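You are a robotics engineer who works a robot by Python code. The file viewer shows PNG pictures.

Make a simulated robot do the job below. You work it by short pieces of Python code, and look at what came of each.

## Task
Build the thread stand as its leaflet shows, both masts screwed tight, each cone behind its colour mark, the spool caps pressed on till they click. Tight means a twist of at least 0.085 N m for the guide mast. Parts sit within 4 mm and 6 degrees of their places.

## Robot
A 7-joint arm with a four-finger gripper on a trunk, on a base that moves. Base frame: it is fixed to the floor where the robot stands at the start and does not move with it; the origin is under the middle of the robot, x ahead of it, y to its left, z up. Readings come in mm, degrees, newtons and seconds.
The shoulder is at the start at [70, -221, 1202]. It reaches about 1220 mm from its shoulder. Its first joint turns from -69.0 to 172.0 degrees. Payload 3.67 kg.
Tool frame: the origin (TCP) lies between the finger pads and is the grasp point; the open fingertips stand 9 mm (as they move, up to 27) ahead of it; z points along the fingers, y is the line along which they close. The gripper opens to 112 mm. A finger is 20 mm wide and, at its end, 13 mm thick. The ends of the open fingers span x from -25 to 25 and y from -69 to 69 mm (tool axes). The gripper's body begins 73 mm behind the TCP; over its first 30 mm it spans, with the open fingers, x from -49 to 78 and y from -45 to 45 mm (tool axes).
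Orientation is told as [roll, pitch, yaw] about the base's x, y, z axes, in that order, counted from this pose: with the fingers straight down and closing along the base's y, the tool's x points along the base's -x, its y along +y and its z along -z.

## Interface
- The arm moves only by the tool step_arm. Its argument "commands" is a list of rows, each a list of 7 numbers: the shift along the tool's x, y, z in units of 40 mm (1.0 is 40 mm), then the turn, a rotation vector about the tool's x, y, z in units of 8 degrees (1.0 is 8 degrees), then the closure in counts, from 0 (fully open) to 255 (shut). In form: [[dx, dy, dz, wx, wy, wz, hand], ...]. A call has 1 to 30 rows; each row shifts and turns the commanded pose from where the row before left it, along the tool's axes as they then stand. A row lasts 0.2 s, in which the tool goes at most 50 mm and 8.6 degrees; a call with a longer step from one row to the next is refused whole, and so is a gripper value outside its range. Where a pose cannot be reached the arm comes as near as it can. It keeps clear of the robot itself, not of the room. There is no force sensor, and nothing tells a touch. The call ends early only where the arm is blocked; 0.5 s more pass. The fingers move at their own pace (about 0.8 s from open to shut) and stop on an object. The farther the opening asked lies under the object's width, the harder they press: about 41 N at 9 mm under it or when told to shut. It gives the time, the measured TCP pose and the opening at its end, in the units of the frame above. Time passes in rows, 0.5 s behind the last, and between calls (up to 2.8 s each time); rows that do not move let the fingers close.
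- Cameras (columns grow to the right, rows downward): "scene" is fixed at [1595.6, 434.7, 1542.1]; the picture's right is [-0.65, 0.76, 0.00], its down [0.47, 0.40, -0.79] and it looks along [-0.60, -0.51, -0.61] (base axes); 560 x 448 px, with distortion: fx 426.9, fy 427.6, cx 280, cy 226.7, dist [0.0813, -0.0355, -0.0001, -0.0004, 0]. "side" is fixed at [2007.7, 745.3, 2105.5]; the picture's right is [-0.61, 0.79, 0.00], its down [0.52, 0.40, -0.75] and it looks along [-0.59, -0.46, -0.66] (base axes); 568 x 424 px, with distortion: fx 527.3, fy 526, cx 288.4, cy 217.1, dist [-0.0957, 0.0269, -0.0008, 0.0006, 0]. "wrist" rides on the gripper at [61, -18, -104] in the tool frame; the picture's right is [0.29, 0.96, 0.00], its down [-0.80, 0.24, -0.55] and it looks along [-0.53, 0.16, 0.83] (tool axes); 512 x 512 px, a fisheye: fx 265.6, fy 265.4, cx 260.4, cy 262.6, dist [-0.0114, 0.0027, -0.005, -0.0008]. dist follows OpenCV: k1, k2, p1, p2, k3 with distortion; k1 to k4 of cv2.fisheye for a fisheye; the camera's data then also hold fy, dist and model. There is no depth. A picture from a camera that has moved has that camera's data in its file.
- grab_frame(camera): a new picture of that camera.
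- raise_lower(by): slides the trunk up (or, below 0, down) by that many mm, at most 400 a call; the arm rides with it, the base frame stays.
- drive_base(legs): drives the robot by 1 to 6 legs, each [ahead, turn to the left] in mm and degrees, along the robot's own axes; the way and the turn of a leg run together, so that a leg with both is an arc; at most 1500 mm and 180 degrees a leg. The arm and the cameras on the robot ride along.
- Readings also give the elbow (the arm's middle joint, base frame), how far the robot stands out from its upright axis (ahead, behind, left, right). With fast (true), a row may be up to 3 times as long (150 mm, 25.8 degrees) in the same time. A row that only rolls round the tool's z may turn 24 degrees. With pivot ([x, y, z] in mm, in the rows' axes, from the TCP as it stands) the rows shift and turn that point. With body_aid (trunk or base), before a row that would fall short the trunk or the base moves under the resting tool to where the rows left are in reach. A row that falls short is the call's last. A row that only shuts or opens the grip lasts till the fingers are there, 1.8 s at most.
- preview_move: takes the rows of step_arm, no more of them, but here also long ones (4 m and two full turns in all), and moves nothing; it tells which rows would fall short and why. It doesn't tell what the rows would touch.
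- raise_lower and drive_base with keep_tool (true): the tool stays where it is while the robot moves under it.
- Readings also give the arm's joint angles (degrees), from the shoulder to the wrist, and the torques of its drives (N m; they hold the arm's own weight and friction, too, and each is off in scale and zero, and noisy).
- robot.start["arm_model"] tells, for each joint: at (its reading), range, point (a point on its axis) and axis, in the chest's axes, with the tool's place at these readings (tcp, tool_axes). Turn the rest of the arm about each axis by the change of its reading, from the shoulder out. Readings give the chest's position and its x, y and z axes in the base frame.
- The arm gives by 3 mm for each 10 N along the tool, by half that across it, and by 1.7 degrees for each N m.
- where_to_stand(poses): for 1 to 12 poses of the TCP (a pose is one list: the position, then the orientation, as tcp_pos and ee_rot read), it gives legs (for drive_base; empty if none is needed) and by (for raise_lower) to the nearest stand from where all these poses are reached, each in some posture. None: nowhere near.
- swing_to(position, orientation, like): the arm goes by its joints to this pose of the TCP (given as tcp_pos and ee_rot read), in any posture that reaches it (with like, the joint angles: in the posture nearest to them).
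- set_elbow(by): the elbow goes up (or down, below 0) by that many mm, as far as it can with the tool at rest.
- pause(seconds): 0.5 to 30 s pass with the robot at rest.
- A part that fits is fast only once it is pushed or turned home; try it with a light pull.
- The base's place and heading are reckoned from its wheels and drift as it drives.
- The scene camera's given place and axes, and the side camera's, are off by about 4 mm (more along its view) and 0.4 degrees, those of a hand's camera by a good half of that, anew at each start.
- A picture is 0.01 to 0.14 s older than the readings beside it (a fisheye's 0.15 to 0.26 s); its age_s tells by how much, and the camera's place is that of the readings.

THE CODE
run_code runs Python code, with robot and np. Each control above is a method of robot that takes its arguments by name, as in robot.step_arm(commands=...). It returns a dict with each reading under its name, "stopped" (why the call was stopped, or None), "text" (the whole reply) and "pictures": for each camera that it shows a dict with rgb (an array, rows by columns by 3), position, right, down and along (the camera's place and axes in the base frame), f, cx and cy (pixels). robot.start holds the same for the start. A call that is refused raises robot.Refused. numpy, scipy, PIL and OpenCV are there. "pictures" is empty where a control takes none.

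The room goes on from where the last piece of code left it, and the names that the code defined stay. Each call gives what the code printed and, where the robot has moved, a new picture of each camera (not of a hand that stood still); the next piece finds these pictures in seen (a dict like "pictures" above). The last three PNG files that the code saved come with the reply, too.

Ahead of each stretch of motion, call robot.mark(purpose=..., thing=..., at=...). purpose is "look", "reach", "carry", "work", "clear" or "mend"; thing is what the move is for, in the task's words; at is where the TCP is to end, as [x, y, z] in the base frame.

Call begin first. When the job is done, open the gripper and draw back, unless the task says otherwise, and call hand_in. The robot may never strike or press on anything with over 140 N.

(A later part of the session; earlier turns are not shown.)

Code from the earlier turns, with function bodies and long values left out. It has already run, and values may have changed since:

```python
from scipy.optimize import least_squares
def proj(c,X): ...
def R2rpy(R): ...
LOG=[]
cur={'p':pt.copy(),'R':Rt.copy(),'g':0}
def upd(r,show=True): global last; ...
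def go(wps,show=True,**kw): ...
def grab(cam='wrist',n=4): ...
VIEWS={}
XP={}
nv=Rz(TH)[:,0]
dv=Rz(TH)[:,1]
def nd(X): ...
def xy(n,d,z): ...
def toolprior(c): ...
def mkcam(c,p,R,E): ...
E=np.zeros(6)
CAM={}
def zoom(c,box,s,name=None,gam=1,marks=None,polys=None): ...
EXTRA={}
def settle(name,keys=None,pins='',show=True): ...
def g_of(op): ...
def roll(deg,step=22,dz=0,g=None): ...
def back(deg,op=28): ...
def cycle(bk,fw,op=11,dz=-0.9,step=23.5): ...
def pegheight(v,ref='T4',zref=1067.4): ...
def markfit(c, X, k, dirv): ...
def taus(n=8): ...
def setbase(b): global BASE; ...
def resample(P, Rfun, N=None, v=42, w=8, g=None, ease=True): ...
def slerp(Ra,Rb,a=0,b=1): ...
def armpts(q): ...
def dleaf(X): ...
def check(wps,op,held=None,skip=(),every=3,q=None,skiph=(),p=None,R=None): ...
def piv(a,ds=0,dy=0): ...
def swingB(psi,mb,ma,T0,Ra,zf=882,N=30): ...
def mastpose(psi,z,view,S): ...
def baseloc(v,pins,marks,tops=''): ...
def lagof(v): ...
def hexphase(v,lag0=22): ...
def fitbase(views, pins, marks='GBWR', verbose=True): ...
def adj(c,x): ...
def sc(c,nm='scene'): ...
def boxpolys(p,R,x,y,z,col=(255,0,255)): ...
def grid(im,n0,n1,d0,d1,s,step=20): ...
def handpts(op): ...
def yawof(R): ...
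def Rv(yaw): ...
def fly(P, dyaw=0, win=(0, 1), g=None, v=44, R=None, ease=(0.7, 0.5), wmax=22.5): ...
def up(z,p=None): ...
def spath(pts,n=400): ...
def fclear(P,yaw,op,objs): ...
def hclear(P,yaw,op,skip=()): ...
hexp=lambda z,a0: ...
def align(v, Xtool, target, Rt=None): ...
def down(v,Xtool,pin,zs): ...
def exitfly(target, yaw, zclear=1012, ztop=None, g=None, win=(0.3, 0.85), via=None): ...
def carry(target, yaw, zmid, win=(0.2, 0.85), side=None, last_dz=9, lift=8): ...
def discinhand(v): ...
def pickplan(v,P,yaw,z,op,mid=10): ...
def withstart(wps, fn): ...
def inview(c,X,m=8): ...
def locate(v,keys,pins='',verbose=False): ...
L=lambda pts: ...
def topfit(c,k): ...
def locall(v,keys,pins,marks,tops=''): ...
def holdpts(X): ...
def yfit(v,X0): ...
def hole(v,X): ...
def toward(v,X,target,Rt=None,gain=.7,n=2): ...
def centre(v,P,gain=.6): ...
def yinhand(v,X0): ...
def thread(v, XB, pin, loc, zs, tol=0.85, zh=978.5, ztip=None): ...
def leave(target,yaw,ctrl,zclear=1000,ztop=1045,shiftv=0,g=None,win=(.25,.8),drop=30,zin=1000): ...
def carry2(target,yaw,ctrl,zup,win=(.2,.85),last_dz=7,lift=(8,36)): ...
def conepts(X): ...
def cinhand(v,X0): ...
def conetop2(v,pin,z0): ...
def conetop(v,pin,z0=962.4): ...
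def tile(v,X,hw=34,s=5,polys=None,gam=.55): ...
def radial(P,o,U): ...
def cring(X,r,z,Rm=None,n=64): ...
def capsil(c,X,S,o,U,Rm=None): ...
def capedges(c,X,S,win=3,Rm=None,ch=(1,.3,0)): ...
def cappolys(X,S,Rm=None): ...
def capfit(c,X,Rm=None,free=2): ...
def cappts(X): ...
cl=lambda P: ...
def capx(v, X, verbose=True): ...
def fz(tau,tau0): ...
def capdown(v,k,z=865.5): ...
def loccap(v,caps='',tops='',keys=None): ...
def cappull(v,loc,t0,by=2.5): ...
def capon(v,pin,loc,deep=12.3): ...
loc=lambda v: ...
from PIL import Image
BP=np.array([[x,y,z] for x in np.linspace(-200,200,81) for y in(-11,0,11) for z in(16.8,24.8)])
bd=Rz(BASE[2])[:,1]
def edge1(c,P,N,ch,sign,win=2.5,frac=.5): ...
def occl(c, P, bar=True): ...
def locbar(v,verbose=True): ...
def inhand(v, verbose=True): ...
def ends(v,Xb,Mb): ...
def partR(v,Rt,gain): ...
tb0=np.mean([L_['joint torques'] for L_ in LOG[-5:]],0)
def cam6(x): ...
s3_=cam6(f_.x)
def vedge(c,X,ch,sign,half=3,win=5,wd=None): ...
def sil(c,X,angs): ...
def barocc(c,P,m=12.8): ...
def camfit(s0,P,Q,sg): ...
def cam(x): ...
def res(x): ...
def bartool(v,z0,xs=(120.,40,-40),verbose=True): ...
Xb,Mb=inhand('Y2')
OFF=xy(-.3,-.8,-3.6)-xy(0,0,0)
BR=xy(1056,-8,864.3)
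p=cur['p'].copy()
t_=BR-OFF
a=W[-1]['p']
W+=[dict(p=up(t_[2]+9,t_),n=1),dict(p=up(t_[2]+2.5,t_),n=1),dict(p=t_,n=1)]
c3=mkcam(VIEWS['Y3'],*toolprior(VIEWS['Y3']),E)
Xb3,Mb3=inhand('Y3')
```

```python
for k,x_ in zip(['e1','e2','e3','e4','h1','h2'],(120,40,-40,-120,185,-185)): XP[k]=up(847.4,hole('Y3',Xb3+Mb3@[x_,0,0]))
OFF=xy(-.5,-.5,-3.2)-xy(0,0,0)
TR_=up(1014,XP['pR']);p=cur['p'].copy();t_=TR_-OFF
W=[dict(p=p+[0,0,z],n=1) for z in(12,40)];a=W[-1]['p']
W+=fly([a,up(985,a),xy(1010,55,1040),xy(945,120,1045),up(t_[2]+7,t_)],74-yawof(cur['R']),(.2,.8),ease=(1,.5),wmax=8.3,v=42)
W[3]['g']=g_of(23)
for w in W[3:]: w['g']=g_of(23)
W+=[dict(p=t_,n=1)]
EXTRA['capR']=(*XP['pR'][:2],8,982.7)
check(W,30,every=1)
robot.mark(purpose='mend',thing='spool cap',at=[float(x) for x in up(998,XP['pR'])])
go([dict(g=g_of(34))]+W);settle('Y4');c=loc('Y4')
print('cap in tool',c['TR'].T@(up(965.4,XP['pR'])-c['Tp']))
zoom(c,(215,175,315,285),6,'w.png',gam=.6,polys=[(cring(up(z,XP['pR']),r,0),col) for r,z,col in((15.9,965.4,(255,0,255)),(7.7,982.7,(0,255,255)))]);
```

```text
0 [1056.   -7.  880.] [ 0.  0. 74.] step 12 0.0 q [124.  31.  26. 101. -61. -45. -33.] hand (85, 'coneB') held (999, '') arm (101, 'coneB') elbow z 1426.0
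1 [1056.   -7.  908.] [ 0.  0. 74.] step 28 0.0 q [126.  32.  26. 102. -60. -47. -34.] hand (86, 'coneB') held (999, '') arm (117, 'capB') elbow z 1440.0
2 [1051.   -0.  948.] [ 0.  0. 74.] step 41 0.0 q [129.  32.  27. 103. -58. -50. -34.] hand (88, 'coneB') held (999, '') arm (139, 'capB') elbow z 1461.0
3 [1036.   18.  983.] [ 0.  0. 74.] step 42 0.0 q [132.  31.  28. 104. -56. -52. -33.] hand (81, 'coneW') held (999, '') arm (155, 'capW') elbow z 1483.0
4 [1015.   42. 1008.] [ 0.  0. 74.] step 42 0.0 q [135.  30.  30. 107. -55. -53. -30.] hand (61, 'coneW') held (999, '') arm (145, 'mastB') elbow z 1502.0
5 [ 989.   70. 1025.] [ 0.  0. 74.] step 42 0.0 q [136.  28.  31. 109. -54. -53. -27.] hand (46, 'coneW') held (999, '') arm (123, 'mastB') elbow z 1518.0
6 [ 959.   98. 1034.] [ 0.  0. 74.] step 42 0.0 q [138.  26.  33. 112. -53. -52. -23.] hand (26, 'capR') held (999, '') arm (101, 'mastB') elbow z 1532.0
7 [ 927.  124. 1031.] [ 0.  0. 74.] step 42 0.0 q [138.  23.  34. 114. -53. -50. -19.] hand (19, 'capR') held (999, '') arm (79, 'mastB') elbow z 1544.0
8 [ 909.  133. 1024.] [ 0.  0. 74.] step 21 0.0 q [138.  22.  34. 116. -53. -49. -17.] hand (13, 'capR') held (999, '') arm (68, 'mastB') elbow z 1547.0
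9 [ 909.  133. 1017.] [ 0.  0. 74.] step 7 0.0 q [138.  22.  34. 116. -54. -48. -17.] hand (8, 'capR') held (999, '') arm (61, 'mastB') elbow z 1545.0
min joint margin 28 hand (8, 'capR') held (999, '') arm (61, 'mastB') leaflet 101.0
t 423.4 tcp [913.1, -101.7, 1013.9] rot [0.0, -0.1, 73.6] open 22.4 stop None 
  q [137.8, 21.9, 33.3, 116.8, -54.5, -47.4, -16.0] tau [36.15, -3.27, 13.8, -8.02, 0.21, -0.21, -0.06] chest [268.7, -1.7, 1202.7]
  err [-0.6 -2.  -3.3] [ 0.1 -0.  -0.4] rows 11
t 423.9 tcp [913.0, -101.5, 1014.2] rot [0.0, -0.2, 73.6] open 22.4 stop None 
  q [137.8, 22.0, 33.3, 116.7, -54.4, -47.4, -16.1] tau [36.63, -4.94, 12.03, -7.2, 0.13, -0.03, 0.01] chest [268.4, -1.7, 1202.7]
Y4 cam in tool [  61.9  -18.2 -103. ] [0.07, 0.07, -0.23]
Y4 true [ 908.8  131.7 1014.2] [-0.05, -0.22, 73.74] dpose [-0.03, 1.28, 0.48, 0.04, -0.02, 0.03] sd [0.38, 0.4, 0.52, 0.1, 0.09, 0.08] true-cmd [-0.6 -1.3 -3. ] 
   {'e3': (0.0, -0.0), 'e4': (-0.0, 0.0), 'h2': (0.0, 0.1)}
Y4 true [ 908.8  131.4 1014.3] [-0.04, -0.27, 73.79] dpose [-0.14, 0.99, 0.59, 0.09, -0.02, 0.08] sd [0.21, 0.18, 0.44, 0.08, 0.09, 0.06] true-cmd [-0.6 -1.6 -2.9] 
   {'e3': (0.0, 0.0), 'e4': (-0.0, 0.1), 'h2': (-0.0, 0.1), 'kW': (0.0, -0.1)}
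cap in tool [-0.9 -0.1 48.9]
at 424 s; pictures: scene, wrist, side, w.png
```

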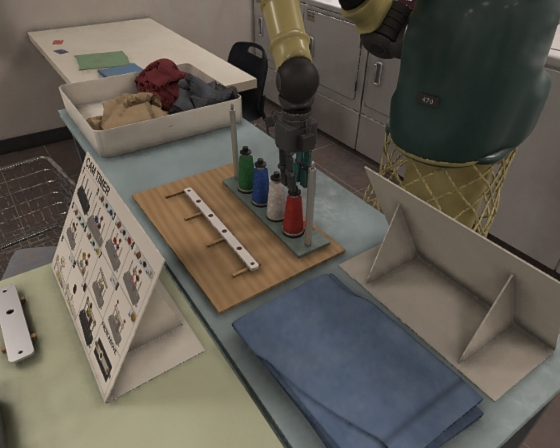

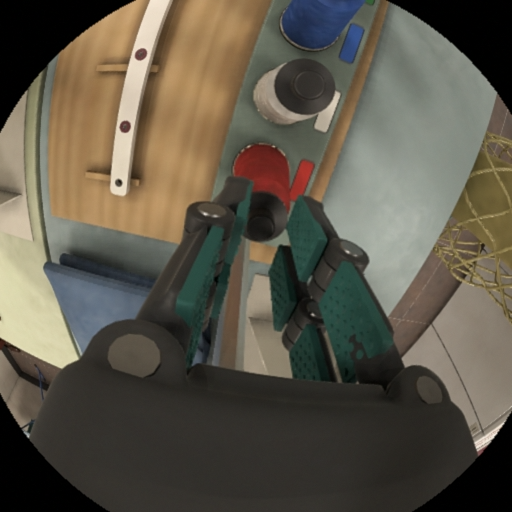

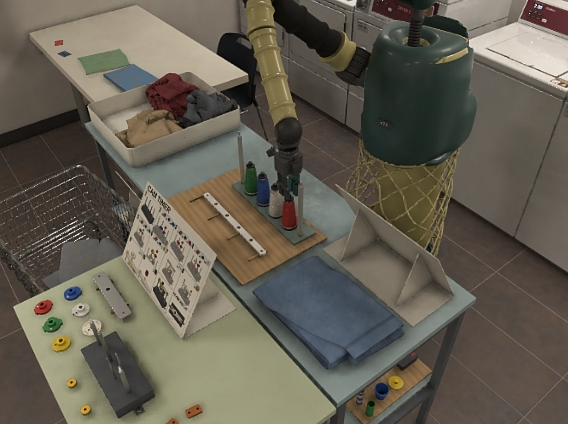

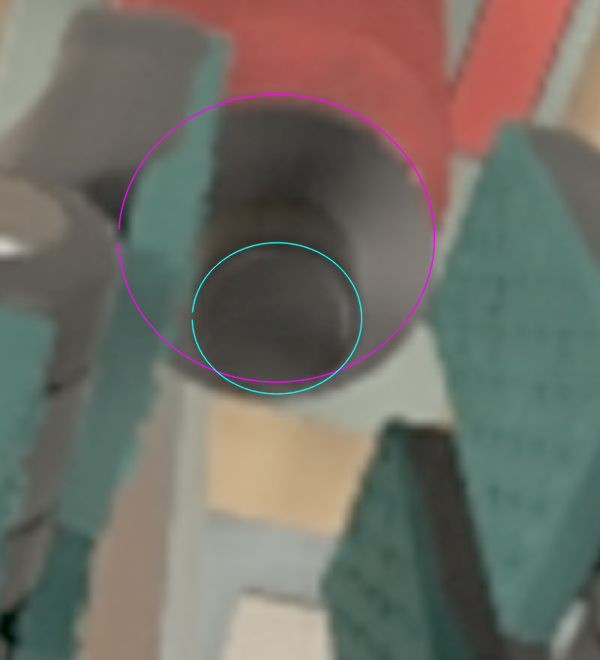

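```python
c=CAM['Y4']
def cpl(X): return [(cring(X+[0,0,z],r,0),col) for r,z,col in((15.9,0,(255,0,255)),(15.9,3.2,(255,255,0)),(7.7,6.4,(0,255,0)),(7.7,17.3,(0,255,255)))]
pl=cpl(up(965.4,XP['pR']))+cpl(up(964.3,XP['pW']))
a=np.hstack([zoom(c,(232,185,296,249),11,gam=.45,polys=pl),zoom(c,(232,185,296,249),11,gam=.45)])
b=np.hstack([zoom(c,(273,55,337,119),11,gam=.45,polys=pl),zoom(c,(273,55,337,119),11,gam=.45)])
Image.fromarray(np.vstack([a,b])).save('w.png')
```

```text
at 424 s; pictures: w.png
```

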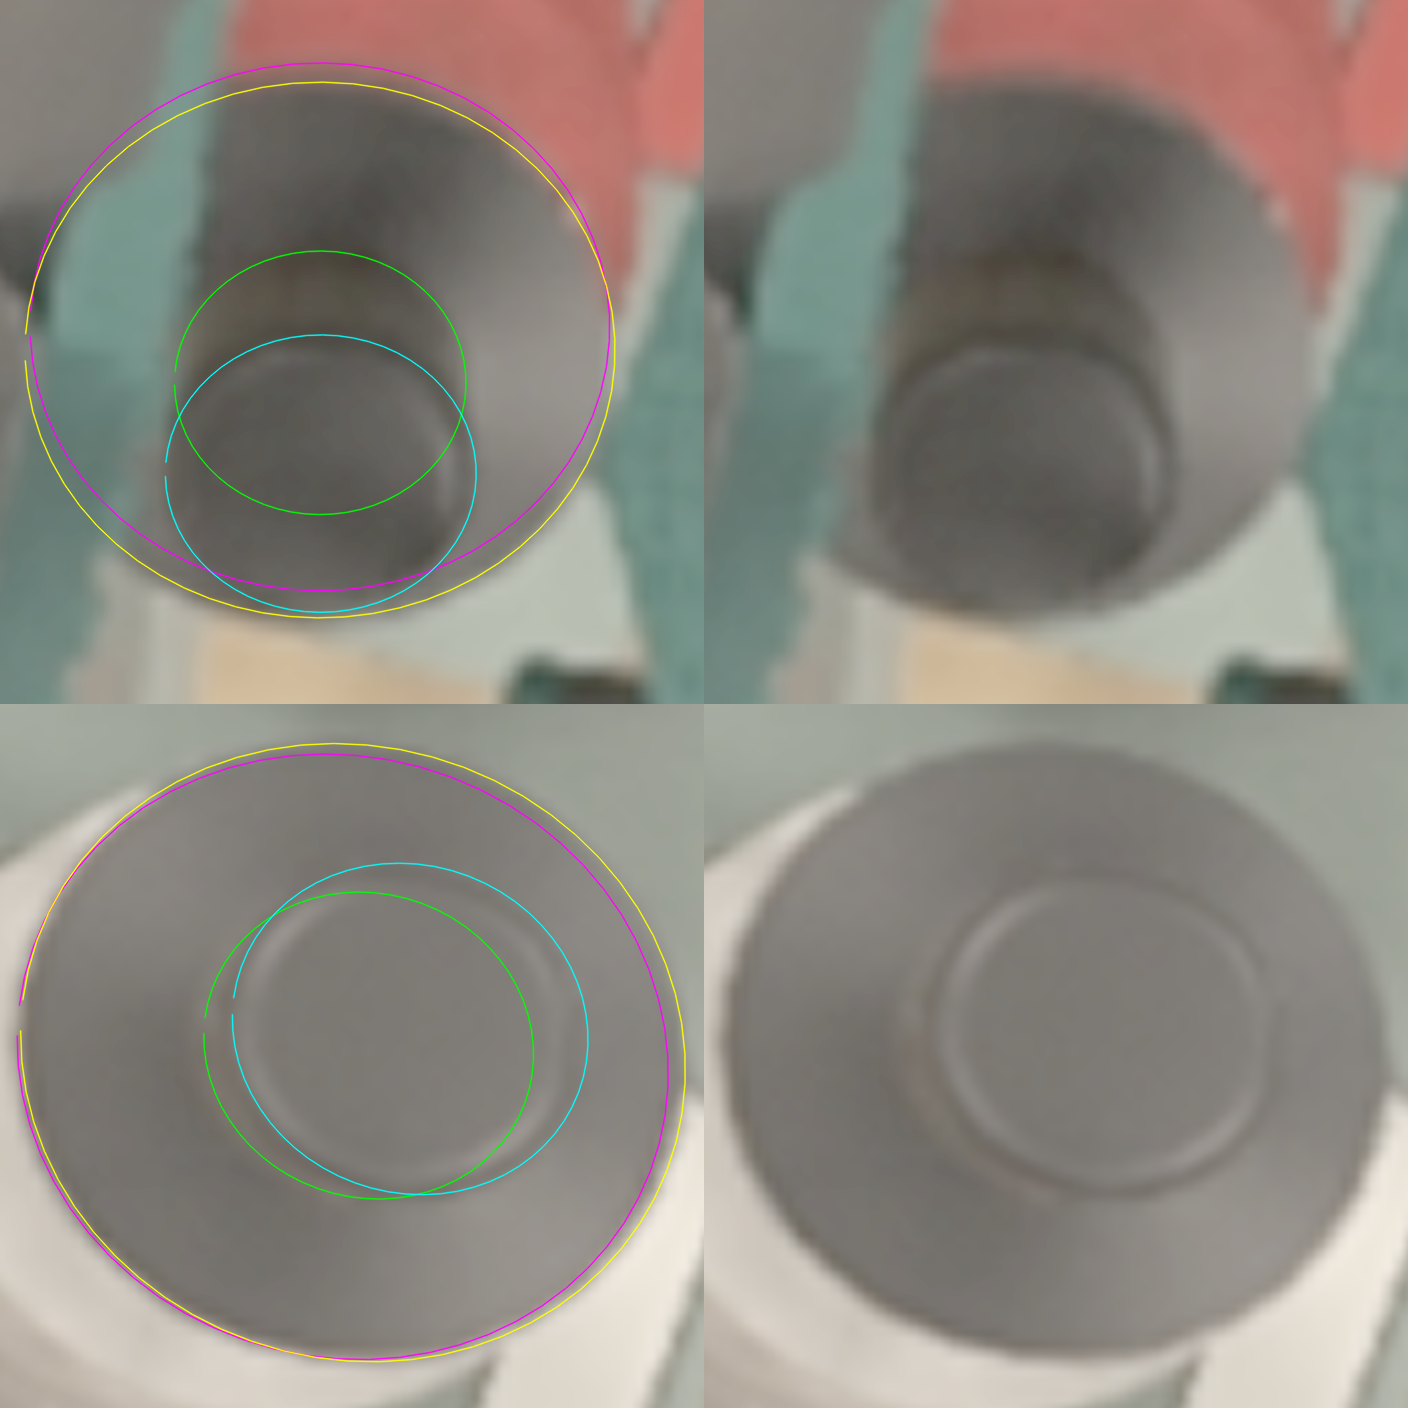

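```python
p=centre('Y4',XP['pR'],.55);dz=999.0-CAM['Y4']['Tp'][2]
go([dict(p=p+[0,0,dz*.62],n=1),dict(p=p+[0,0,dz],n=1)],show=False)
settle('Y5');c=loc('Y5');ty0=np.mean([L_['joint torques'] for L_ in LOG[-4:]],0)
XK=c['TR'].T@(up(965.4,XP['pR'])-c['Tp']);print('cap in tool',XK,capx('Y5',XK))
```

```text
t 425.3 tcp [913.1, -98.8, 997.5] rot [0.0, -0.2, 73.6] open 22.4 stop None 
  q [136.4, 21.5, 33.1, 116.7, -55.8, -46.3, -15.0] tau [37.96, -2.87, 13.17, -8.21, 0.1, -0.12, -0.02] chest [268.4, -1.7, 1202.3]
Y5 cam in tool [  60.6  -18.6 -104.5] [0.09, 0.14, -0.3]
Y5 true [908.9 133.8 998.5] [-0.07, -0.18, 73.73] dpose [0.2, -0.04, 0.82, 0.01, -0.04, -0.03] sd [0.37, 0.35, 0.51, 0.09, 0.1, 0.08] true-cmd [-0.6  0.1 -3.4] 
   {'e3': (0.0, -0.0), 'e4': (-0.0, 0.0), 'h2': (-0.1, 0.1)}
Y5 true [909.  133.4 998.6] [-0.05, -0.25, 73.8] dpose [0.15, -0.43, 0.91, 0.08, -0.03, 0.04] sd [0.19, 0.16, 0.43, 0.08, 0.09, 0.06] true-cmd [-0.5 -0.3 -3.3] 
   {'e3': (0.1, 0.0), 'e4': (-0.1, 0.0), 'h2': (-0.1, 0.1), 'kW': (0.0, -0.1)}
   [-0.4 -0.4 -0.1  0.1  0.3 -0.1 -0.4 -0.2 -0.4]
   [ 0.  -0.1 -0.1 -0.1 -0.1 -0.4 -0.6 -0.8 -0.9 -1. ]
cap in tool [ 1.   0.  33.2] [-0.2 -0.2]
at 425 s; pictures: scene, wrist, side
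```

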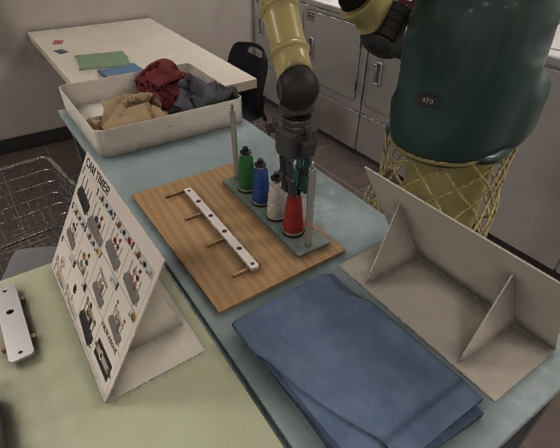

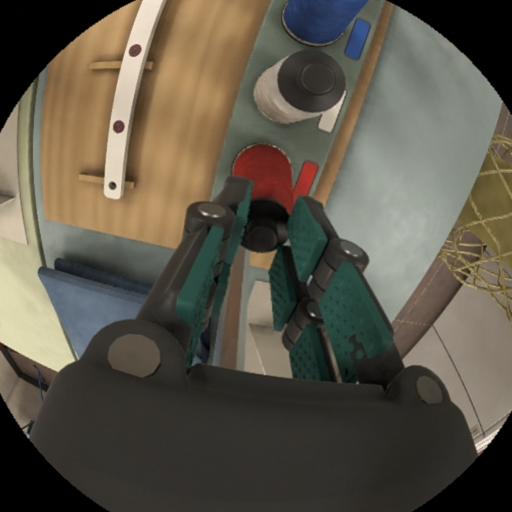

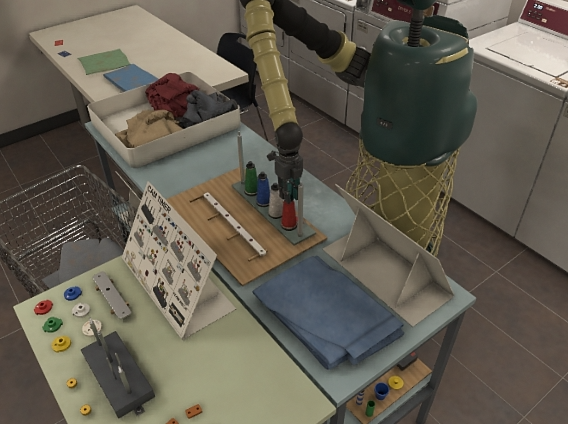

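```python
p=cur['p'].copy()
go([dict(g=g_of(5)),dict(n=1)],show=False);settle('Y6',show=False);c=loc('Y6');print('gripped: read',last['tcp_pos'],last['opening'],'true',nd(c['Tp']),'F',round(fz(last['joint torques'],ty0),1),capx('Y6',XK,False))
go([dict(p=p+[0,0,1.2],n=1),dict(p=p+[0,0,2.2],n=1)],show=False);settle('Y7',show=False);c=loc('Y7');print('pull: read',last['tcp_pos'],'true',nd(c['Tp']),'F',round(fz(last['joint torques'],ty0),1),capx('Y7',XK,False))
```

```text
Y6 cam in tool [  59.5  -17.7 -102.3] [0.08, 0.08, -0.1]
Y6 true [908.6 133.  998.8] [-0.08, -0.31, 73.79] dpose [-0.8, 0.35, 0.15, 0.05, 0.01, -0.08] sd [0.38, 0.38, 0.47, 0.1, 0.09, 0.09] true-cmd [-0.9 -0.6 -3.2] 
   {'e3': (0.1, -0.0), 'e4': (-0.0, 0.0), 'h2': (-0.1, 0.0)}
Y6 true [908.6 132.8 998.8] [-0.07, -0.34, 73.82] dpose [-0.84, 0.15, 0.2, 0.09, 0.01, -0.04] sd [0.19, 0.15, 0.4, 0.08, 0.08, 0.06] true-cmd [-0.9 -0.8 -3.1] 
   {'e3': (0.1, -0.0), 'e4': (-0.1, 0.0), 'h2': (-0.1, 0.0), 'kW': (0.0, -0.1)}
gripped: read [913.8, -100.5, 999.5] 11.3 true [908.6 132.8 998.8] F 0.1 [ 1.4 -0.5]
Y7 cam in tool [  60.6  -17.1 -102.5] [0.1, -0.01, -0.04]
Y7 true [ 908.9  133.3 1001.4] [-0.06, -0.3, 73.8] dpose [0.07, 0.72, 0.99, 0.04, -0.04, -0.01] sd [0.37, 0.37, 0.54, 0.09, 0.1, 0.08] true-cmd [-0.6 -0.4 -2.7] 
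   {'e3': (0.1, -0.0), 'e4': (-0.0, 0.0), 'h2': (-0.1, 0.1)}
Y7 true [ 908.8  133.2 1001.5] [-0.06, -0.32, 73.82] dpose [-0.0, 0.63, 1.08, 0.05, -0.05, 0.0] sd [0.2, 0.15, 0.45, 0.07, 0.09, 0.06] true-cmd [-0.7 -0.5 -2.7] 
   {'e3': (0.1, -0.0), 'e4': (-0.0, 0.0), 'h2': (-0.1, 0.1), 'kW': (0.0, -0.0)}
pull: read [913.6, -100.2, 1001.2] true [ 908.8  133.2 1001.5] F 1.2 [ 0.2 -0.5]
at 429 s; pictures: scene, wrist, side
```

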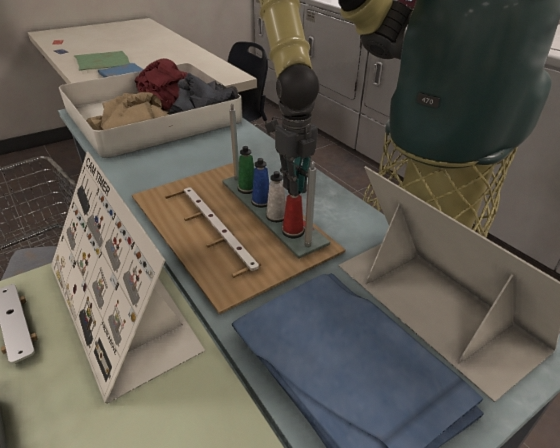

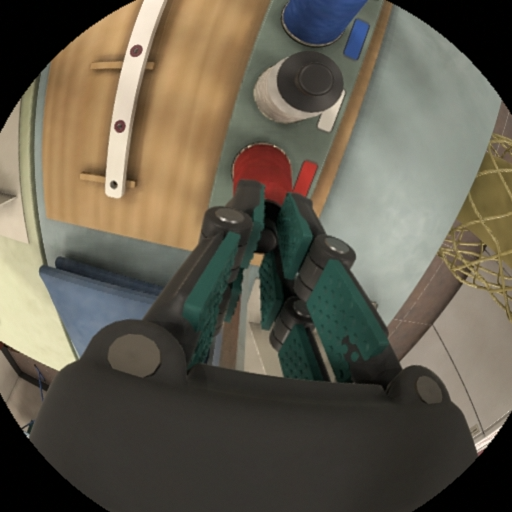

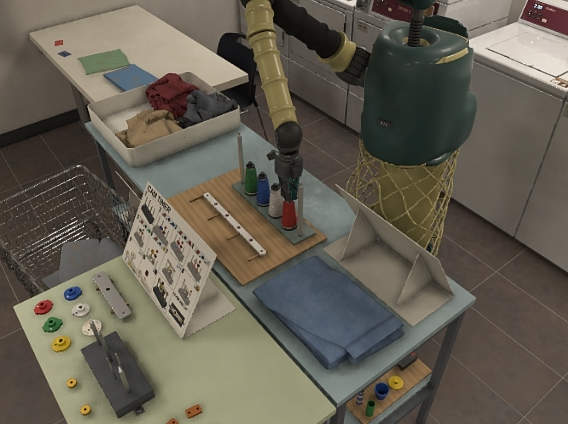

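```python
XK=np.array([-.1,-.15,998.8-965.4])
p=cur['p'].copy();go([dict(p=p+[0,0,5],n=1),dict(p=p+[0,0,11.5],n=1)],show=False)
settle('Y8');c=loc('Y8');print('cap',capx('Y8',XK),'hole',nd(hole('Y8',XK)),'pin',nd(XP['pR']))
for v in('Y6','Y7','K1e','K1ep','K1eq','K4d','K4dp','K2d','K2dp'):
    dep={'Y6':33.4,'Y7':33.4,'K1':32.5,'K4':35.5,'K2':33.5}[v[:2]];X=np.array([-.1,-.15,dep]);pk={'Y':'pR','K1':'pR','K4':'pW','K2':'pB'}[v[0] if v[0]=='Y' else v[:2]]
    print(v,'hole-pin',nd(hole(v,X)-XP[pk])[:2].round(2).tolist(),'capx',capx(v,X,False),R2rpy(CAM[v]['TR']).round(2).tolist())
```

```text
t 430.2 tcp [912.8, -99.4, 1013.6] rot [0.0, -0.3, 73.8] open 11.3 stop None 
  q [137.6, 22.0, 33.5, 116.6, -54.5, -47.4, -16.0] tau [36.48, -4.18, 12.55, -8.1, 0.26, -0.05, -0.05] chest [268.5, -1.6, 1202.3]
Y8 cam in tool [  60.7  -18.5 -103.9] [0.02, -0.08, -0.06]
Y8 true [ 908.7  133.4 1012.9] [-0.02, -0.33, 73.78] dpose [0.02, 0.24, -0.64, 0.03, 0.02, -0.02] sd [0.38, 0.37, 0.53, 0.09, 0.09, 0.08] true-cmd [-0.8 -0.3 -2.7] 
   {'e3': (0.0, 0.1), 'e4': (-0.0, -0.0), 'h2': (-0.1, -0.1)}
Y8 true [ 908.9  133.3 1012.7] [0.0, -0.35, 73.79] dpose [0.2, 0.11, -0.8, 0.05, 0.04, -0.01] sd [0.21, 0.17, 0.45, 0.08, 0.09, 0.06] true-cmd [-0.6 -0.4 -2.9] 
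   {'e3': (0.1, 0.0), 'e4': (-0.0, 0.0), 'h2': (-0.1, -0.0), 'kW': (-0.1, -0.0)}
   [-1.4 -1.3 -1.5 -1.4 -1.  -0.1  0.4 -0.5  1.3]
   [-0.6 -0.6 -0.7 -0.8 -1.  -1.2 -1.5  1.2  0.1  0.3]
cap [-1.  -0.6] hole [909.1 133.6 979.4] pin [908.9 132.5 976.4]
Y6 hole-pin [-0.11, 0.57] capx [-1.  -0.6] [-0.07, -0.34, 73.82]
Y7 hole-pin [0.1, 0.91] capx [-1.1 -0.9] [-0.06, -0.32, 73.82]
K1e hole-pin [0.75, 0.34] capx [-0.6  0.2] [-0.34, 0.08, 73.83]
K1ep hole-pin [0.16, 0.28] capx [-0.9 -0.1] [0.13, -0.03, 73.95]
K1eq hole-pin [0.26, 0.31] capx [-0.9 -0.2] [0.37, -0.04, 73.91]
K4d hole-pin [0.74, 0.06] capx [-0.2  0.5] [-0.16, 0.12, 80.04]
K4dp hole-pin [0.2, 0.3] capx [ 0.1 -0.2] [-0.11, -0.07, 80.0]
K2d hole-pin [-0.28, -0.53] capx [-0.1 -0.2] [0.09, 0.23, 95.15]
K2dp hole-pin [0.05, 0.31] capx [-0.2  nan] [-0.18, -0.41, 95.13]
at 430 s; pictures: scene, wrist, side
```

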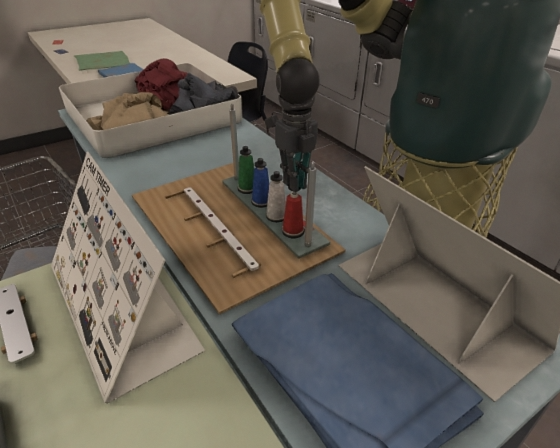

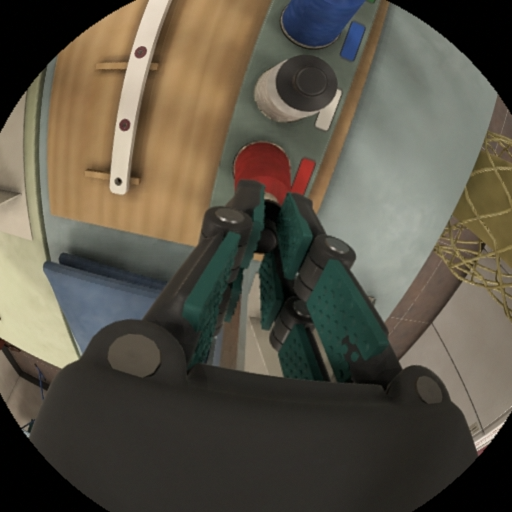

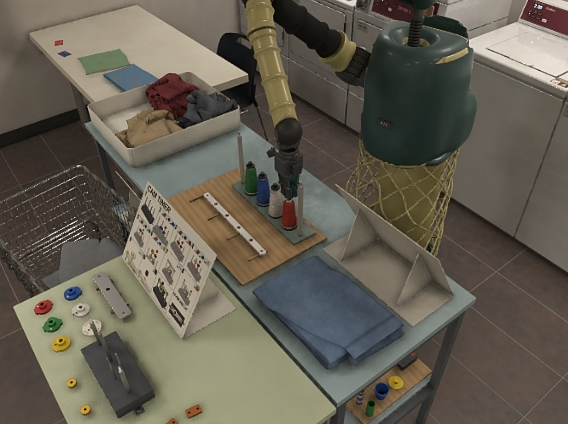

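```python
pin_=XP['pR']+dv*.3
W=[toward('Y8',XK,up(977.6,pin_),gain=.55,n=1)];p=W[0]['p']
W+=[dict(p=p-[0,0,d],n=1) for d in(2.3,5.3,8.5,11.0)]
go(W,show=False);settle('Y9',show=False);c=loc('Y9');ty1=np.mean([L_['joint torques'] for L_ in LOG[-3:]],0)
print('on pin: read',last['tcp_pos'],'hole',nd(hole('Y9',XK)),'F',round(fz(last['joint torques'],ty0),1))
if hole('Y9',XK)[2]<968.5:
    p=cur['p'].copy();go([dict(p=p-[0,0,d*13.0],n=1) for d in(.25,.5,.75,1)],show=False)
    settle('Y10',show=False);c=loc('Y10');print('pressed: read',last['tcp_pos'],'true',nd(c['Tp']),'hole',nd(hole('Y10',XK)),'F',round(fz(last['joint torques'],ty0),1),capx('Y10',XK,False))
```

```text
Y9 cam in tool [  60.2  -19.2 -103.6] [0.02, -0.0, 0.05]
Y9 true [ 908.5  133.2 1000.7] [0.08, 0.14, 73.95] dpose [-0.91, 1.34, -0.9, 0.09, 0.05, -0.03] sd [0.4, 0.43, 0.53, 0.11, 0.1, 0.08] true-cmd [-0.9 -0.3 -2.2] 
   {'e3': (0.1, 0.1), 'e4': (0.0, -0.0), 'h2': (-0.1, -0.0)}
Y9 true [ 908.8  133.2 1000.5] [0.12, 0.13, 73.95] dpose [-0.67, 1.24, -1.07, 0.11, 0.09, -0.03] sd [0.22, 0.16, 0.48, 0.08, 0.1, 0.06] true-cmd [-0.6 -0.3 -2.4] 
   {'e3': (0.1, 0.0), 'e4': (0.0, 0.0), 'h2': (-0.1, 0.1), 'kW': (-0.1, -0.0)}
on pin: read [913.2, -100.8, 1001.8] hole [908.9 133.2 967.1] F -0.6
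Y10 cam in tool [  59.4  -18.8 -103.4] [0.08, -0.06, -0.13]
Y10 true [908.7 133.1 997. ] [-0.27, 0.07, 73.93] dpose [-0.43, 1.32, 0.77, 0.05, -0.02, -0.01] sd [0.37, 0.38, 0.52, 0.1, 0.09, 0.08] true-cmd [-0.7 -0.3  7.2] 
   {'e3': (0.1, -0.0), 'e4': (-0.0, 0.0), 'h2': (-0.1, 0.1)}
Y10 true [908.9 132.7 997. ] [-0.23, -0.01, 73.99] dpose [-0.35, 0.89, 0.75, 0.14, 0.0, 0.05] sd [0.19, 0.16, 0.42, 0.09, 0.09, 0.06] true-cmd [-0.5 -0.7  7.1] 
   {'e3': (0.1, -0.1), 'e4': (-0.0, 0.1), 'h2': (-0.1, 0.2), 'kW': (-0.0, -0.1)}
pressed: read [912.9, -101.3, 996.6] true [908.9 132.7 997. ] hole [909.2 132.8 963.6] F 22.5 [-0.5 -0.8]
at 434 s; pictures: scene, wrist, side
```

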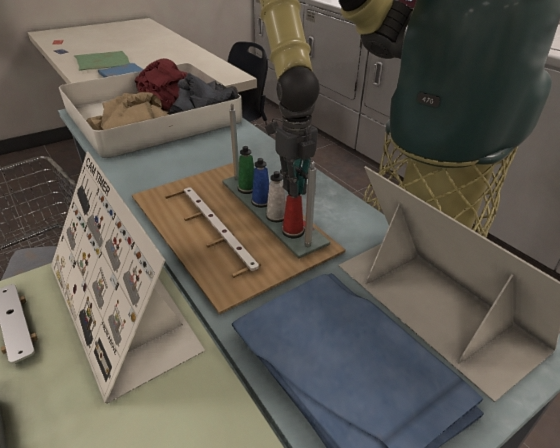

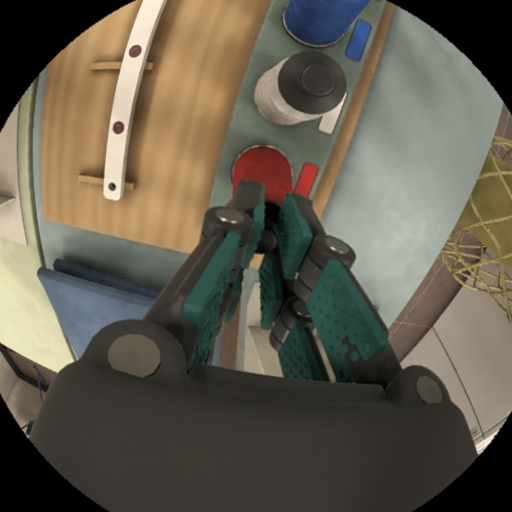

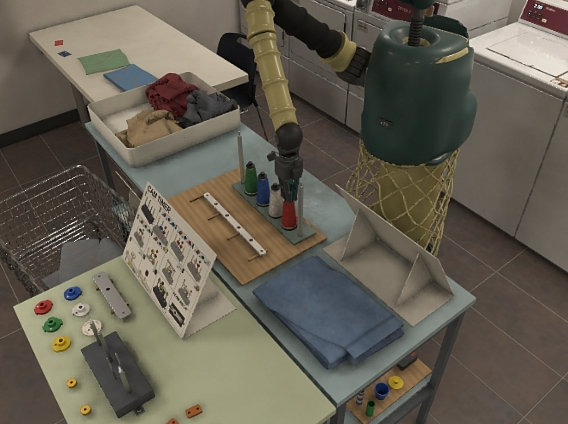

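```python
p=cur['p'].copy()
go([dict(p=up(997.5,p),n=1),dict(p=up(1001.7,p),n=1)],show=False)
settle('Y11',show=False);c=loc('Y11');print('pull: read',last['tcp_pos'],'true',nd(c['Tp']),'free would be',1001.7-2.75,'F',round(fz(last['joint torques'],ty0),1),last['joint torques'],capx('Y11',XK,False))
```

```text
Y11 cam in tool [  59.8  -18.  -105. ] [0.12, 0.08, -0.09]
Y11 true [908.8 133.  997.5] [-0.12, 0.1, 73.96] dpose [0.17, 1.35, 0.49, 0.06, -0.03, -0.0] sd [0.36, 0.39, 0.49, 0.1, 0.09, 0.08] true-cmd [-0.6 -0.4 -4.2] 
   {'e3': (0.1, -0.0), 'e4': (-0.0, 0.0), 'h2': (-0.1, 0.1)}
Y11 true [909.  132.7 997.4] [-0.07, 0.02, 74.01] dpose [0.33, 0.94, 0.4, 0.14, -0.0, 0.05] sd [0.19, 0.16, 0.41, 0.09, 0.08, 0.06] true-cmd [-0.4 -0.8 -4.3] 
   {'e3': (0.1, -0.0), 'e4': (-0.0, 0.1), 'h2': (-0.1, 0.1), 'kW': (-0.0, -0.1)}
pull: read [912.9, -101.3, 996.6] true [909.  132.7 997.4] free would be 998.95 F -5.3 [39.74, -3.53, 14.66, -8.94, 0.52, 0.2, -0.07] [-1.  -0.9]
at 435 s; pictures: scene, wrist, side
```

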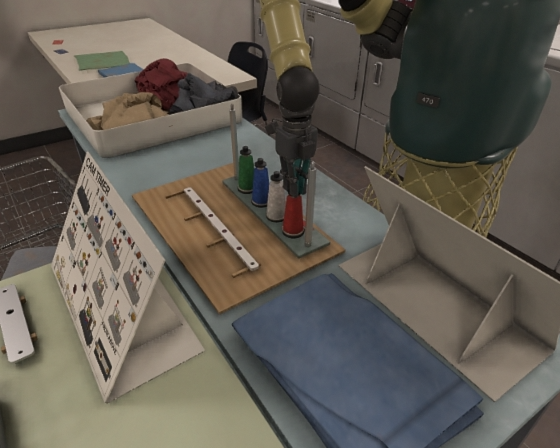

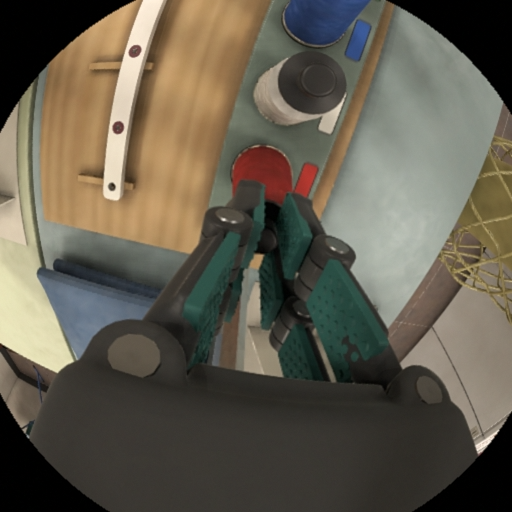

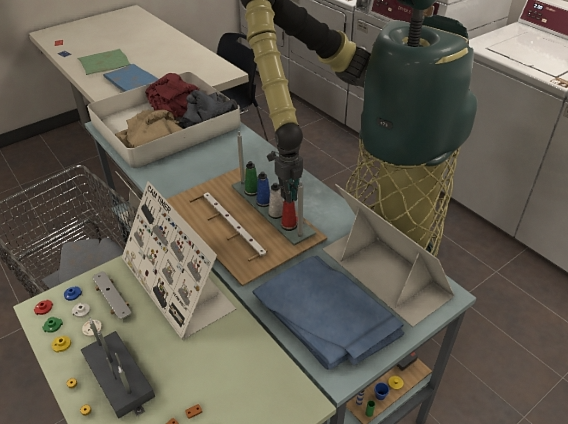

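```python
p=cur['p'].copy()
go([dict(p=up(999.4,p),n=1),dict(n=1),dict(g=g_of(23))],show=False)
settle('Y12',show=False);c=loc('Y12');print('open: read',last['tcp_pos'],last['opening'],'true',nd(c['Tp']))
for v in('Y4','Y5','Y12'):
    c=CAM[v];X=up(964.3,XP['pR']);an=np.arange(0,360,8.);P,U=sil(c,X,an);Pt=(P-c['Tp'])@c['TR'];q=proj(c,P);ok=(q[:,0]>253)&(q[:,0]<283)
    e,g=edge1(c,P[ok],U[ok],(1,.3,.3),1,2.5);s_=least_squares(lambda p:(U[ok][:,:2]@p[:2]+p[2]-e),[0,0,0],loss='cauchy',f_scale=.3)
    print(v,'apparent shift n,d',nd(np.r_[s_.x[:2],0])[:2].round(2).tolist(),'dr',s_.x[2].round(2),'tan',((X-c['position'])@bd/(c['position'][2]-X[2])).round(2))
```

```text
Y12 cam in tool [  59.8  -18.2 -104.9] [0.08, 0.18, -0.16]
Y12 true [908.6 133.4 996.9] [-0.09, 0.09, 73.93] dpose [0.31, 1.56, 0.19, 0.05, -0.02, 0.02] sd [0.36, 0.39, 0.47, 0.1, 0.09, 0.08] true-cmd [-0.8 -0.  -2.5] 
   {'e3': (0.0, 0.0), 'e4': (-0.0, 0.0), 'h2': (-0.0, 0.0)}
Y12 true [908.8 132.9 996.9] [-0.04, -0.02, 74.01] dpose [0.36, 1.02, 0.21, 0.17, -0.01, 0.09] sd [0.19, 0.17, 0.4, 0.09, 0.08, 0.06] true-cmd [-0.6 -0.6 -2.5] 
   {'e3': (0.1, 0.0), 'e4': (-0.0, 0.1), 'h2': (-0.1, 0.0), 'kW': (-0.0, -0.1)}
open: read [912.7, -101.1, 996.3] 22.9 true [908.8 132.9 996.9]
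Y4 apparent shift n,d [0.06, 1.11] dr 0.16 tan 0.42
Y5 apparent shift n,d [0.27, 1.41] dr 0.01 tan 0.45
Y12 apparent shift n,d [0.9, 1.02] dr -0.1 tan 0.46
at 437 s; pictures: scene, wrist, side
```

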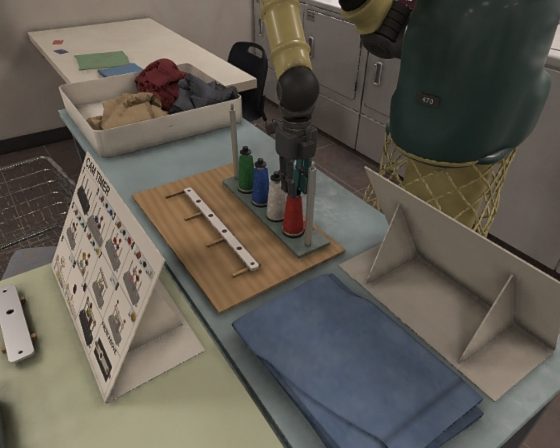

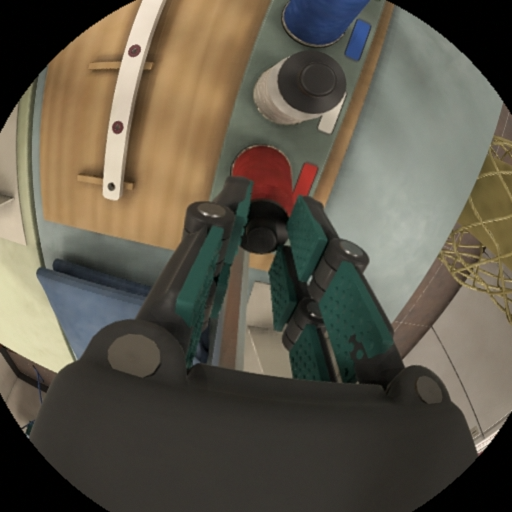

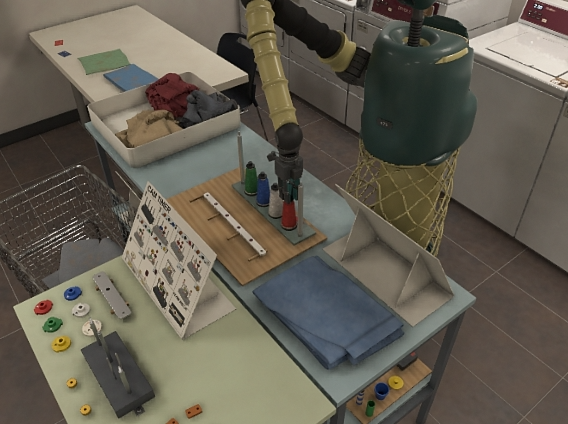

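```python
s9=grab('scene',8);s4_={k:v_ for k,v_ in s3_.items() if not k.startswith('_f')};s4_['rgb']=s9['rgb']
def rim(c,k):
    X=up(964.3,XP['p'+k]);f=X-c['position'];f[2]=0;f/=np.linalg.norm(f);a0=np.degrees(np.arctan2(-f[1],-f[0]));a=np.radians(a0+np.arange(-55,56,10.));P=X+15.9*np.c_[np.cos(a),np.sin(a),0*a]
    e,g=edge1(c,P,np.tile([0,0,1.],(len(P),1)),(1,.2,0) if k=='R' else (1,1,1),-1,5,.3);return e
for k in 'GBWR': print(k,'rim now - before (mm)',(rim(s4_,k)-rim(s3_,k)).round(1),(rim(s4_,k)-rim(s3_,k)).mean().round(2))
Image.fromarray(np.hstack([zoom(s3_,(280,180,310,210),20,gam=.7),zoom(s4_,(280,180,310,210),20,gam=.7)])).save('s.png')
```

```text
scene frame std 0.6906808 pos [array([1595.6,  434.7, 1542.1]), array([1595.6,  434.7, 1542.1])]
G rim now - before (mm) [-0.   0.2  0.  -0.1 -0.1 -0.   0.1 -0.1 -0.  -0.2 -0.  -0.1] -0.02
B rim now - before (mm) [ 0.  -0.2  0.  -0.  -0.  -0.1 -0.1  0.  -0.1 -0.1 -0.  -0. ] -0.04
W rim now - before (mm) [-0.3 -0.1 -0.   0.   0.1 -0.2  0.1 -0.5 -0.3  0.  -0.7  4.4] 0.2
R rim now - before (mm) [-4.5 -1.6 -3.3 -4.9 -6.  -6.  -4.1 -2.2  0.1  0.5  1.1 -0.3] -2.6
at 437 s; pictures: s.png
```

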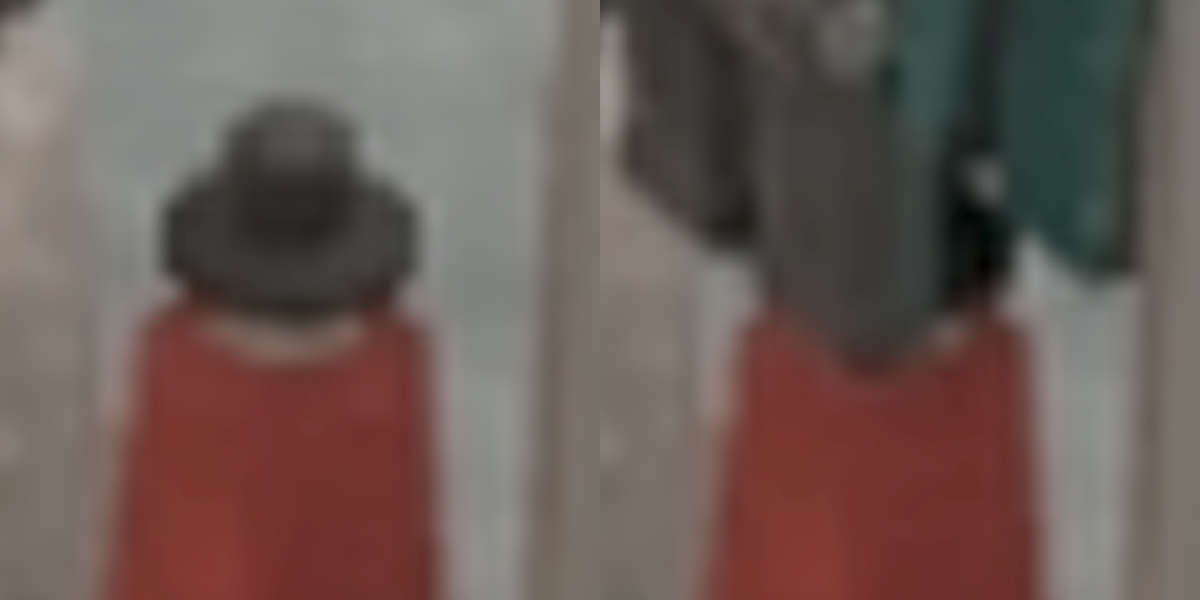

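```python
p=cur['p'].copy()
W=[dict(p=p+[0,0,9],n=1),dict(p=p+[0,0,22],n=1),dict(p=p+[0,0,36]+nv*12-dv*12,n=1)]
EXTRA['capR']=(*XP['pR'][:2],8,981.5)
go(W,show=False);settle('Y13',show=False)
s9=grab('scene',8);s4_={k:v_ for k,v_ in s3_.items() if not k.startswith('_f')};s4_['rgb']=s9['rgb']
for k in 'GBWR': print(k,'rim now - before (mm)',(rim(s4_,k)-rim(s3_,k)).round(1),(rim(s4_,k)-rim(s3_,k)).mean().round(2))
for nm,cc in(('before',s3_),('now',s4_)):
  for k in 'GBWR':
    X0=up(963.7,XP['p'+k]);X,e=capfit(cc,X0,free=2);dq=proj(cc,X)[0]-proj(cc,X0)[0];vz=proj(cc,X0+[0,0,1])[0]-proj(cc,X0)[0]
    f=X0-cc['position'];f[2]=0;f/=np.linalg.norm(f)
    print(nm,k,'height off',round(float(dq@vz/(vz@vz)),1),'knob edge',vedge(cc,up(981,X0)+f*7.5,(1,1,1),1).round(2))
Image.fromarray(np.hstack([zoom(s3_,(280,180,310,210),20,gam=.7),zoom(s4_,(280,180,310,210),20,gam=.7)])).save('s.png')
```

```text
Y13 cam in tool [  60.   -18.1 -103.8] [0.07, 0.13, -0.18]
scene frame std 0.690496 pos [array([1595.6,  434.7, 1542.1]), array([1595.6,  434.7, 1542.1])]
G rim now - before (mm) [-0.   0.1  0.  -0.  -0.1  0.   0.1 -0.  -0.  -0.3 -0.  -0.1] -0.02
B rim now - before (mm) [-0.   0.1  0.1  0.  -0.  -0.   0.  -0.  -0.1 -0.1 -0.  -0. ] -0.01
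W rim now - before (mm) [-0.3 -0.1  0.   0.1  0.2  0.   0.5  0.4  0.7  0.4 -1.8 -4. ] -0.32
R rim now - before (mm) [-3.  -0.8 -1.1 -1.3 -0.9 -0.9 -0.9 -1.1 -0.4 -0.5 -0.7 -2.3] -1.15
before G height off 1.1 knob edge 0.14
before B height off 1.0 knob edge 0.32
before W height off 0.9 knob edge 0.69
before R height off 2.5 knob edge 1.94
now G height off 0.9 knob edge 0.14
now B height off 1.0 knob edge 0.33
now W height off 1.1 knob edge 1.45
now R height off 1.2 knob edge 0.89
at 438 s; pictures: scene, wrist, side, s.png
```

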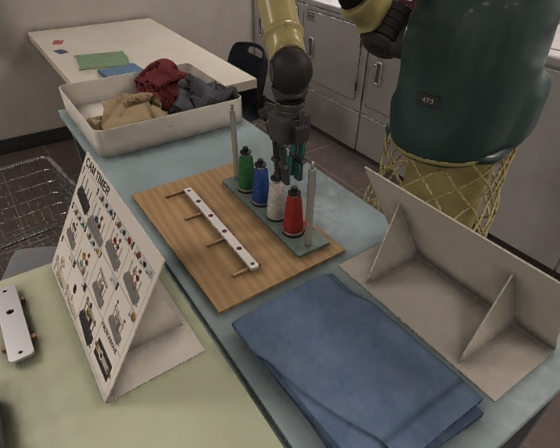

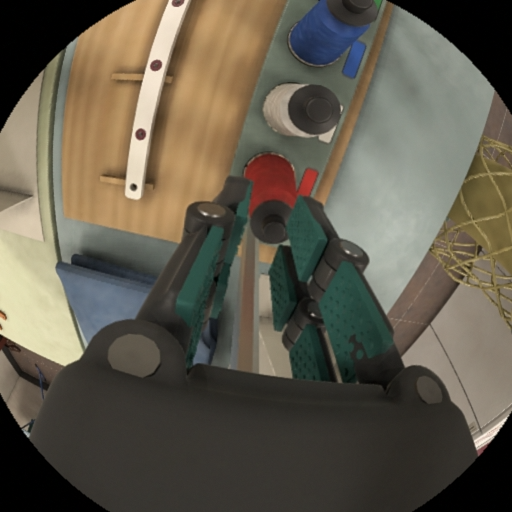

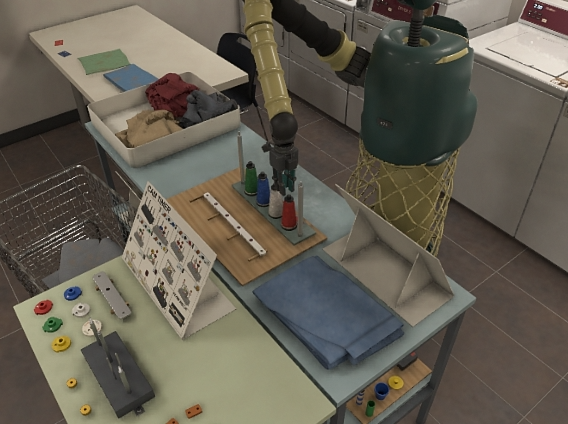

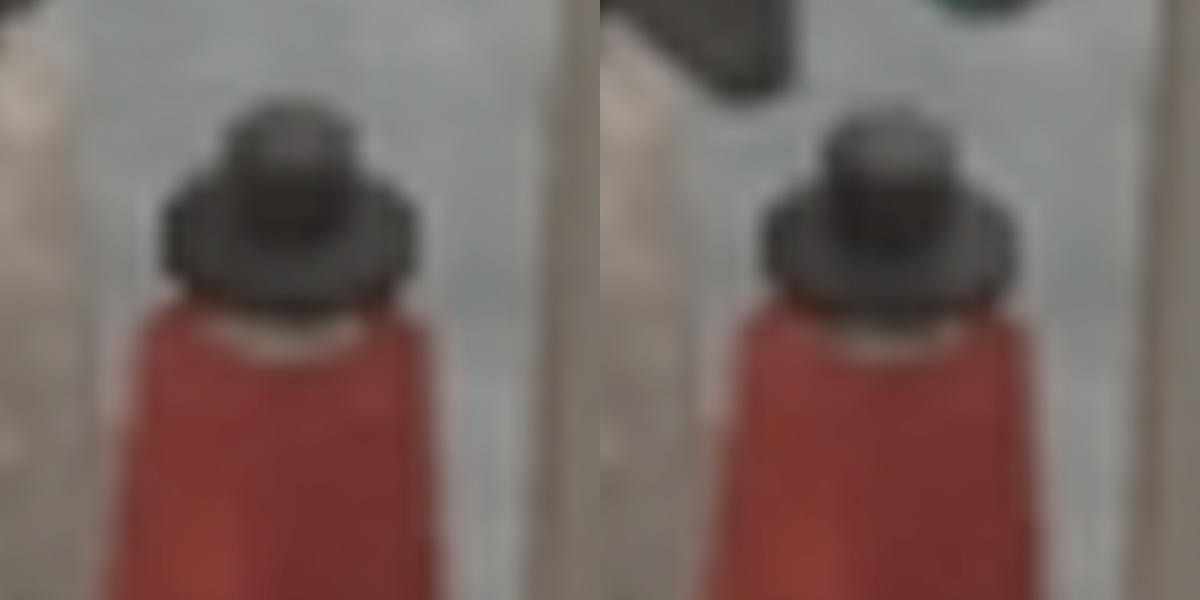

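```python
BC=(XP['h1']+XP['h2'])/2;u=XP['h2']-XP['h1'];YB=np.degrees(np.arctan2(u[1],u[0]));print(nd(BC),YB)
OFF=xy(0,-.7,-3.6)-xy(0,0,0)
p=cur['p'].copy();t_=up(882,BC)-OFF
W=fly([p,xy(965,80,1045),xy(1030,20,1020),up(965,t_),up(t_[2]+22,t_)],YB-yawof(cur['R']),(.2,.8),g=g_of(36),ease=(.6,.7),wmax=8.3,v=42)+[dict(p=up(t_[2]+6,t_),n=1),dict(p=t_,n=1)]
check(W,34,every=1)
robot.mark(purpose='reach',thing='guide bar',at=[float(x) for x in up(864,BC)])
go(W);settle('Y14');Xy,My=bartool('Y14',last['tcp_pos'][2]-847.6)
```

```text
[1056.    -5.9  847.4] 73.60028750617664
0 [ 939.  105. 1037.] [-0.  0. 74.] step 24 0.0 q [139.  25.  33. 114. -54. -52. -21.] hand (25, 'capR') held (999, '') arm (95, 'mastB') elbow z 1542.0
1 [ 968.   78. 1033.] [-0.  0. 74.] step 40 0.0 q [138.  28.  31. 112. -54. -53. -25.] hand (31, 'capW') held (999, '') arm (115, 'mastB') elbow z 1530.0
2 [ 996.   51. 1021.] [-0.  0. 74.] step 40 0.1 q [136.  30.  30. 109. -55. -53. -28.] hand (47, 'coneW') held (999, '') arm (136, 'mastB') elbow z 1515.0
3 [1021.   28. 1001.] [-0.  0. 74.] step 40 0.1 q [134.  31.  29. 107. -56. -53. -31.] hand (65, 'coneW') held (999, '') arm (155, 'mastB') elbow z 1497.0
4 [1041.    9.  972.] [-0.  0. 74.] step 40 0.1 q [132.  32.  28. 104. -58. -52. -33.] hand (81, 'coneW') held (999, '') arm (151, 'capW') elbow z 1477.0
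5 [1054.   -3.  935.] [-0.  0. 74.] step 40 0.0 q [128.  32.  27. 103. -59. -50. -34.] hand (88, 'coneB') held (999, '') arm (132, 'capB') elbow z 1456.0
6 [1056.   -5.  908.] [-0.  0. 74.] step 28 0.0 q [126.  32.  26. 102. -60. -48. -33.] hand (86, 'coneB') held (999, '') arm (117, 'capB') elbow z 1441.0
7 [1056.   -5.  892.] [-0.  0. 74.] step 16 0.0 q [125.  31.  26. 102. -61. -46. -33.] hand (85, 'coneB') held (999, '') arm (108, 'coneB') elbow z 1433.0
8 [1056.   -5.  886.] [-0.  0. 74.] step 6 0.0 q [124.  31.  26. 101. -61. -46. -33.] hand (85, 'coneB') held (999, '') arm (104, 'coneB') elbow z 1430.0
min joint margin 30 hand (25, 'capR') held (999, '') arm (95, 'mastB') leaflet 141.0
t 440.4 tcp [1021.1, -270.9, 883.2] rot [0.0, 0.1, 73.4] open 35.8 stop None 
  q [124.2, 31.3, 25.8, 101.3, -61.0, -45.7, -32.4] tau [42.97, -9.15, 13.86, -5.67, 0.1, -0.03, 0.01] chest [269.3, 0.3, 1201.7]
  err [ 0.3 -0.6 -2.4] [ 0.2 -0.1 -0.2] rows 9
t 440.9 tcp [1021.0, -270.5, 883.5] rot [0.0, 0.1, 73.5] open 35.8 stop None 
  q [124.2, 31.3, 25.8, 101.4, -61.0, -45.6, -32.4] tau [42.45, -8.48, 13.22, -6.47, 0.12, -0.08, -0.02] chest [269.3, 0.4, 1201.7]
Y14 cam in tool [  60.3  -18.  -104.6] [0.25, -0.07, -0.12]
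   eyelet [120.46, -0.81, 35.9] 6.85 0.04
   eyelet [40.99, -0.54, 35.9] 6.82 0.04
   eyelet [-38.7, -0.27, 35.9] 6.89 0.06
  bar in tool [0.87, -0.31, 36.57, -0.1, -0.18] res [0.01, -0.02, -0.01, 0.02, 0.01, -0.01]
at 441 s; pictures: scene, wrist, side
```

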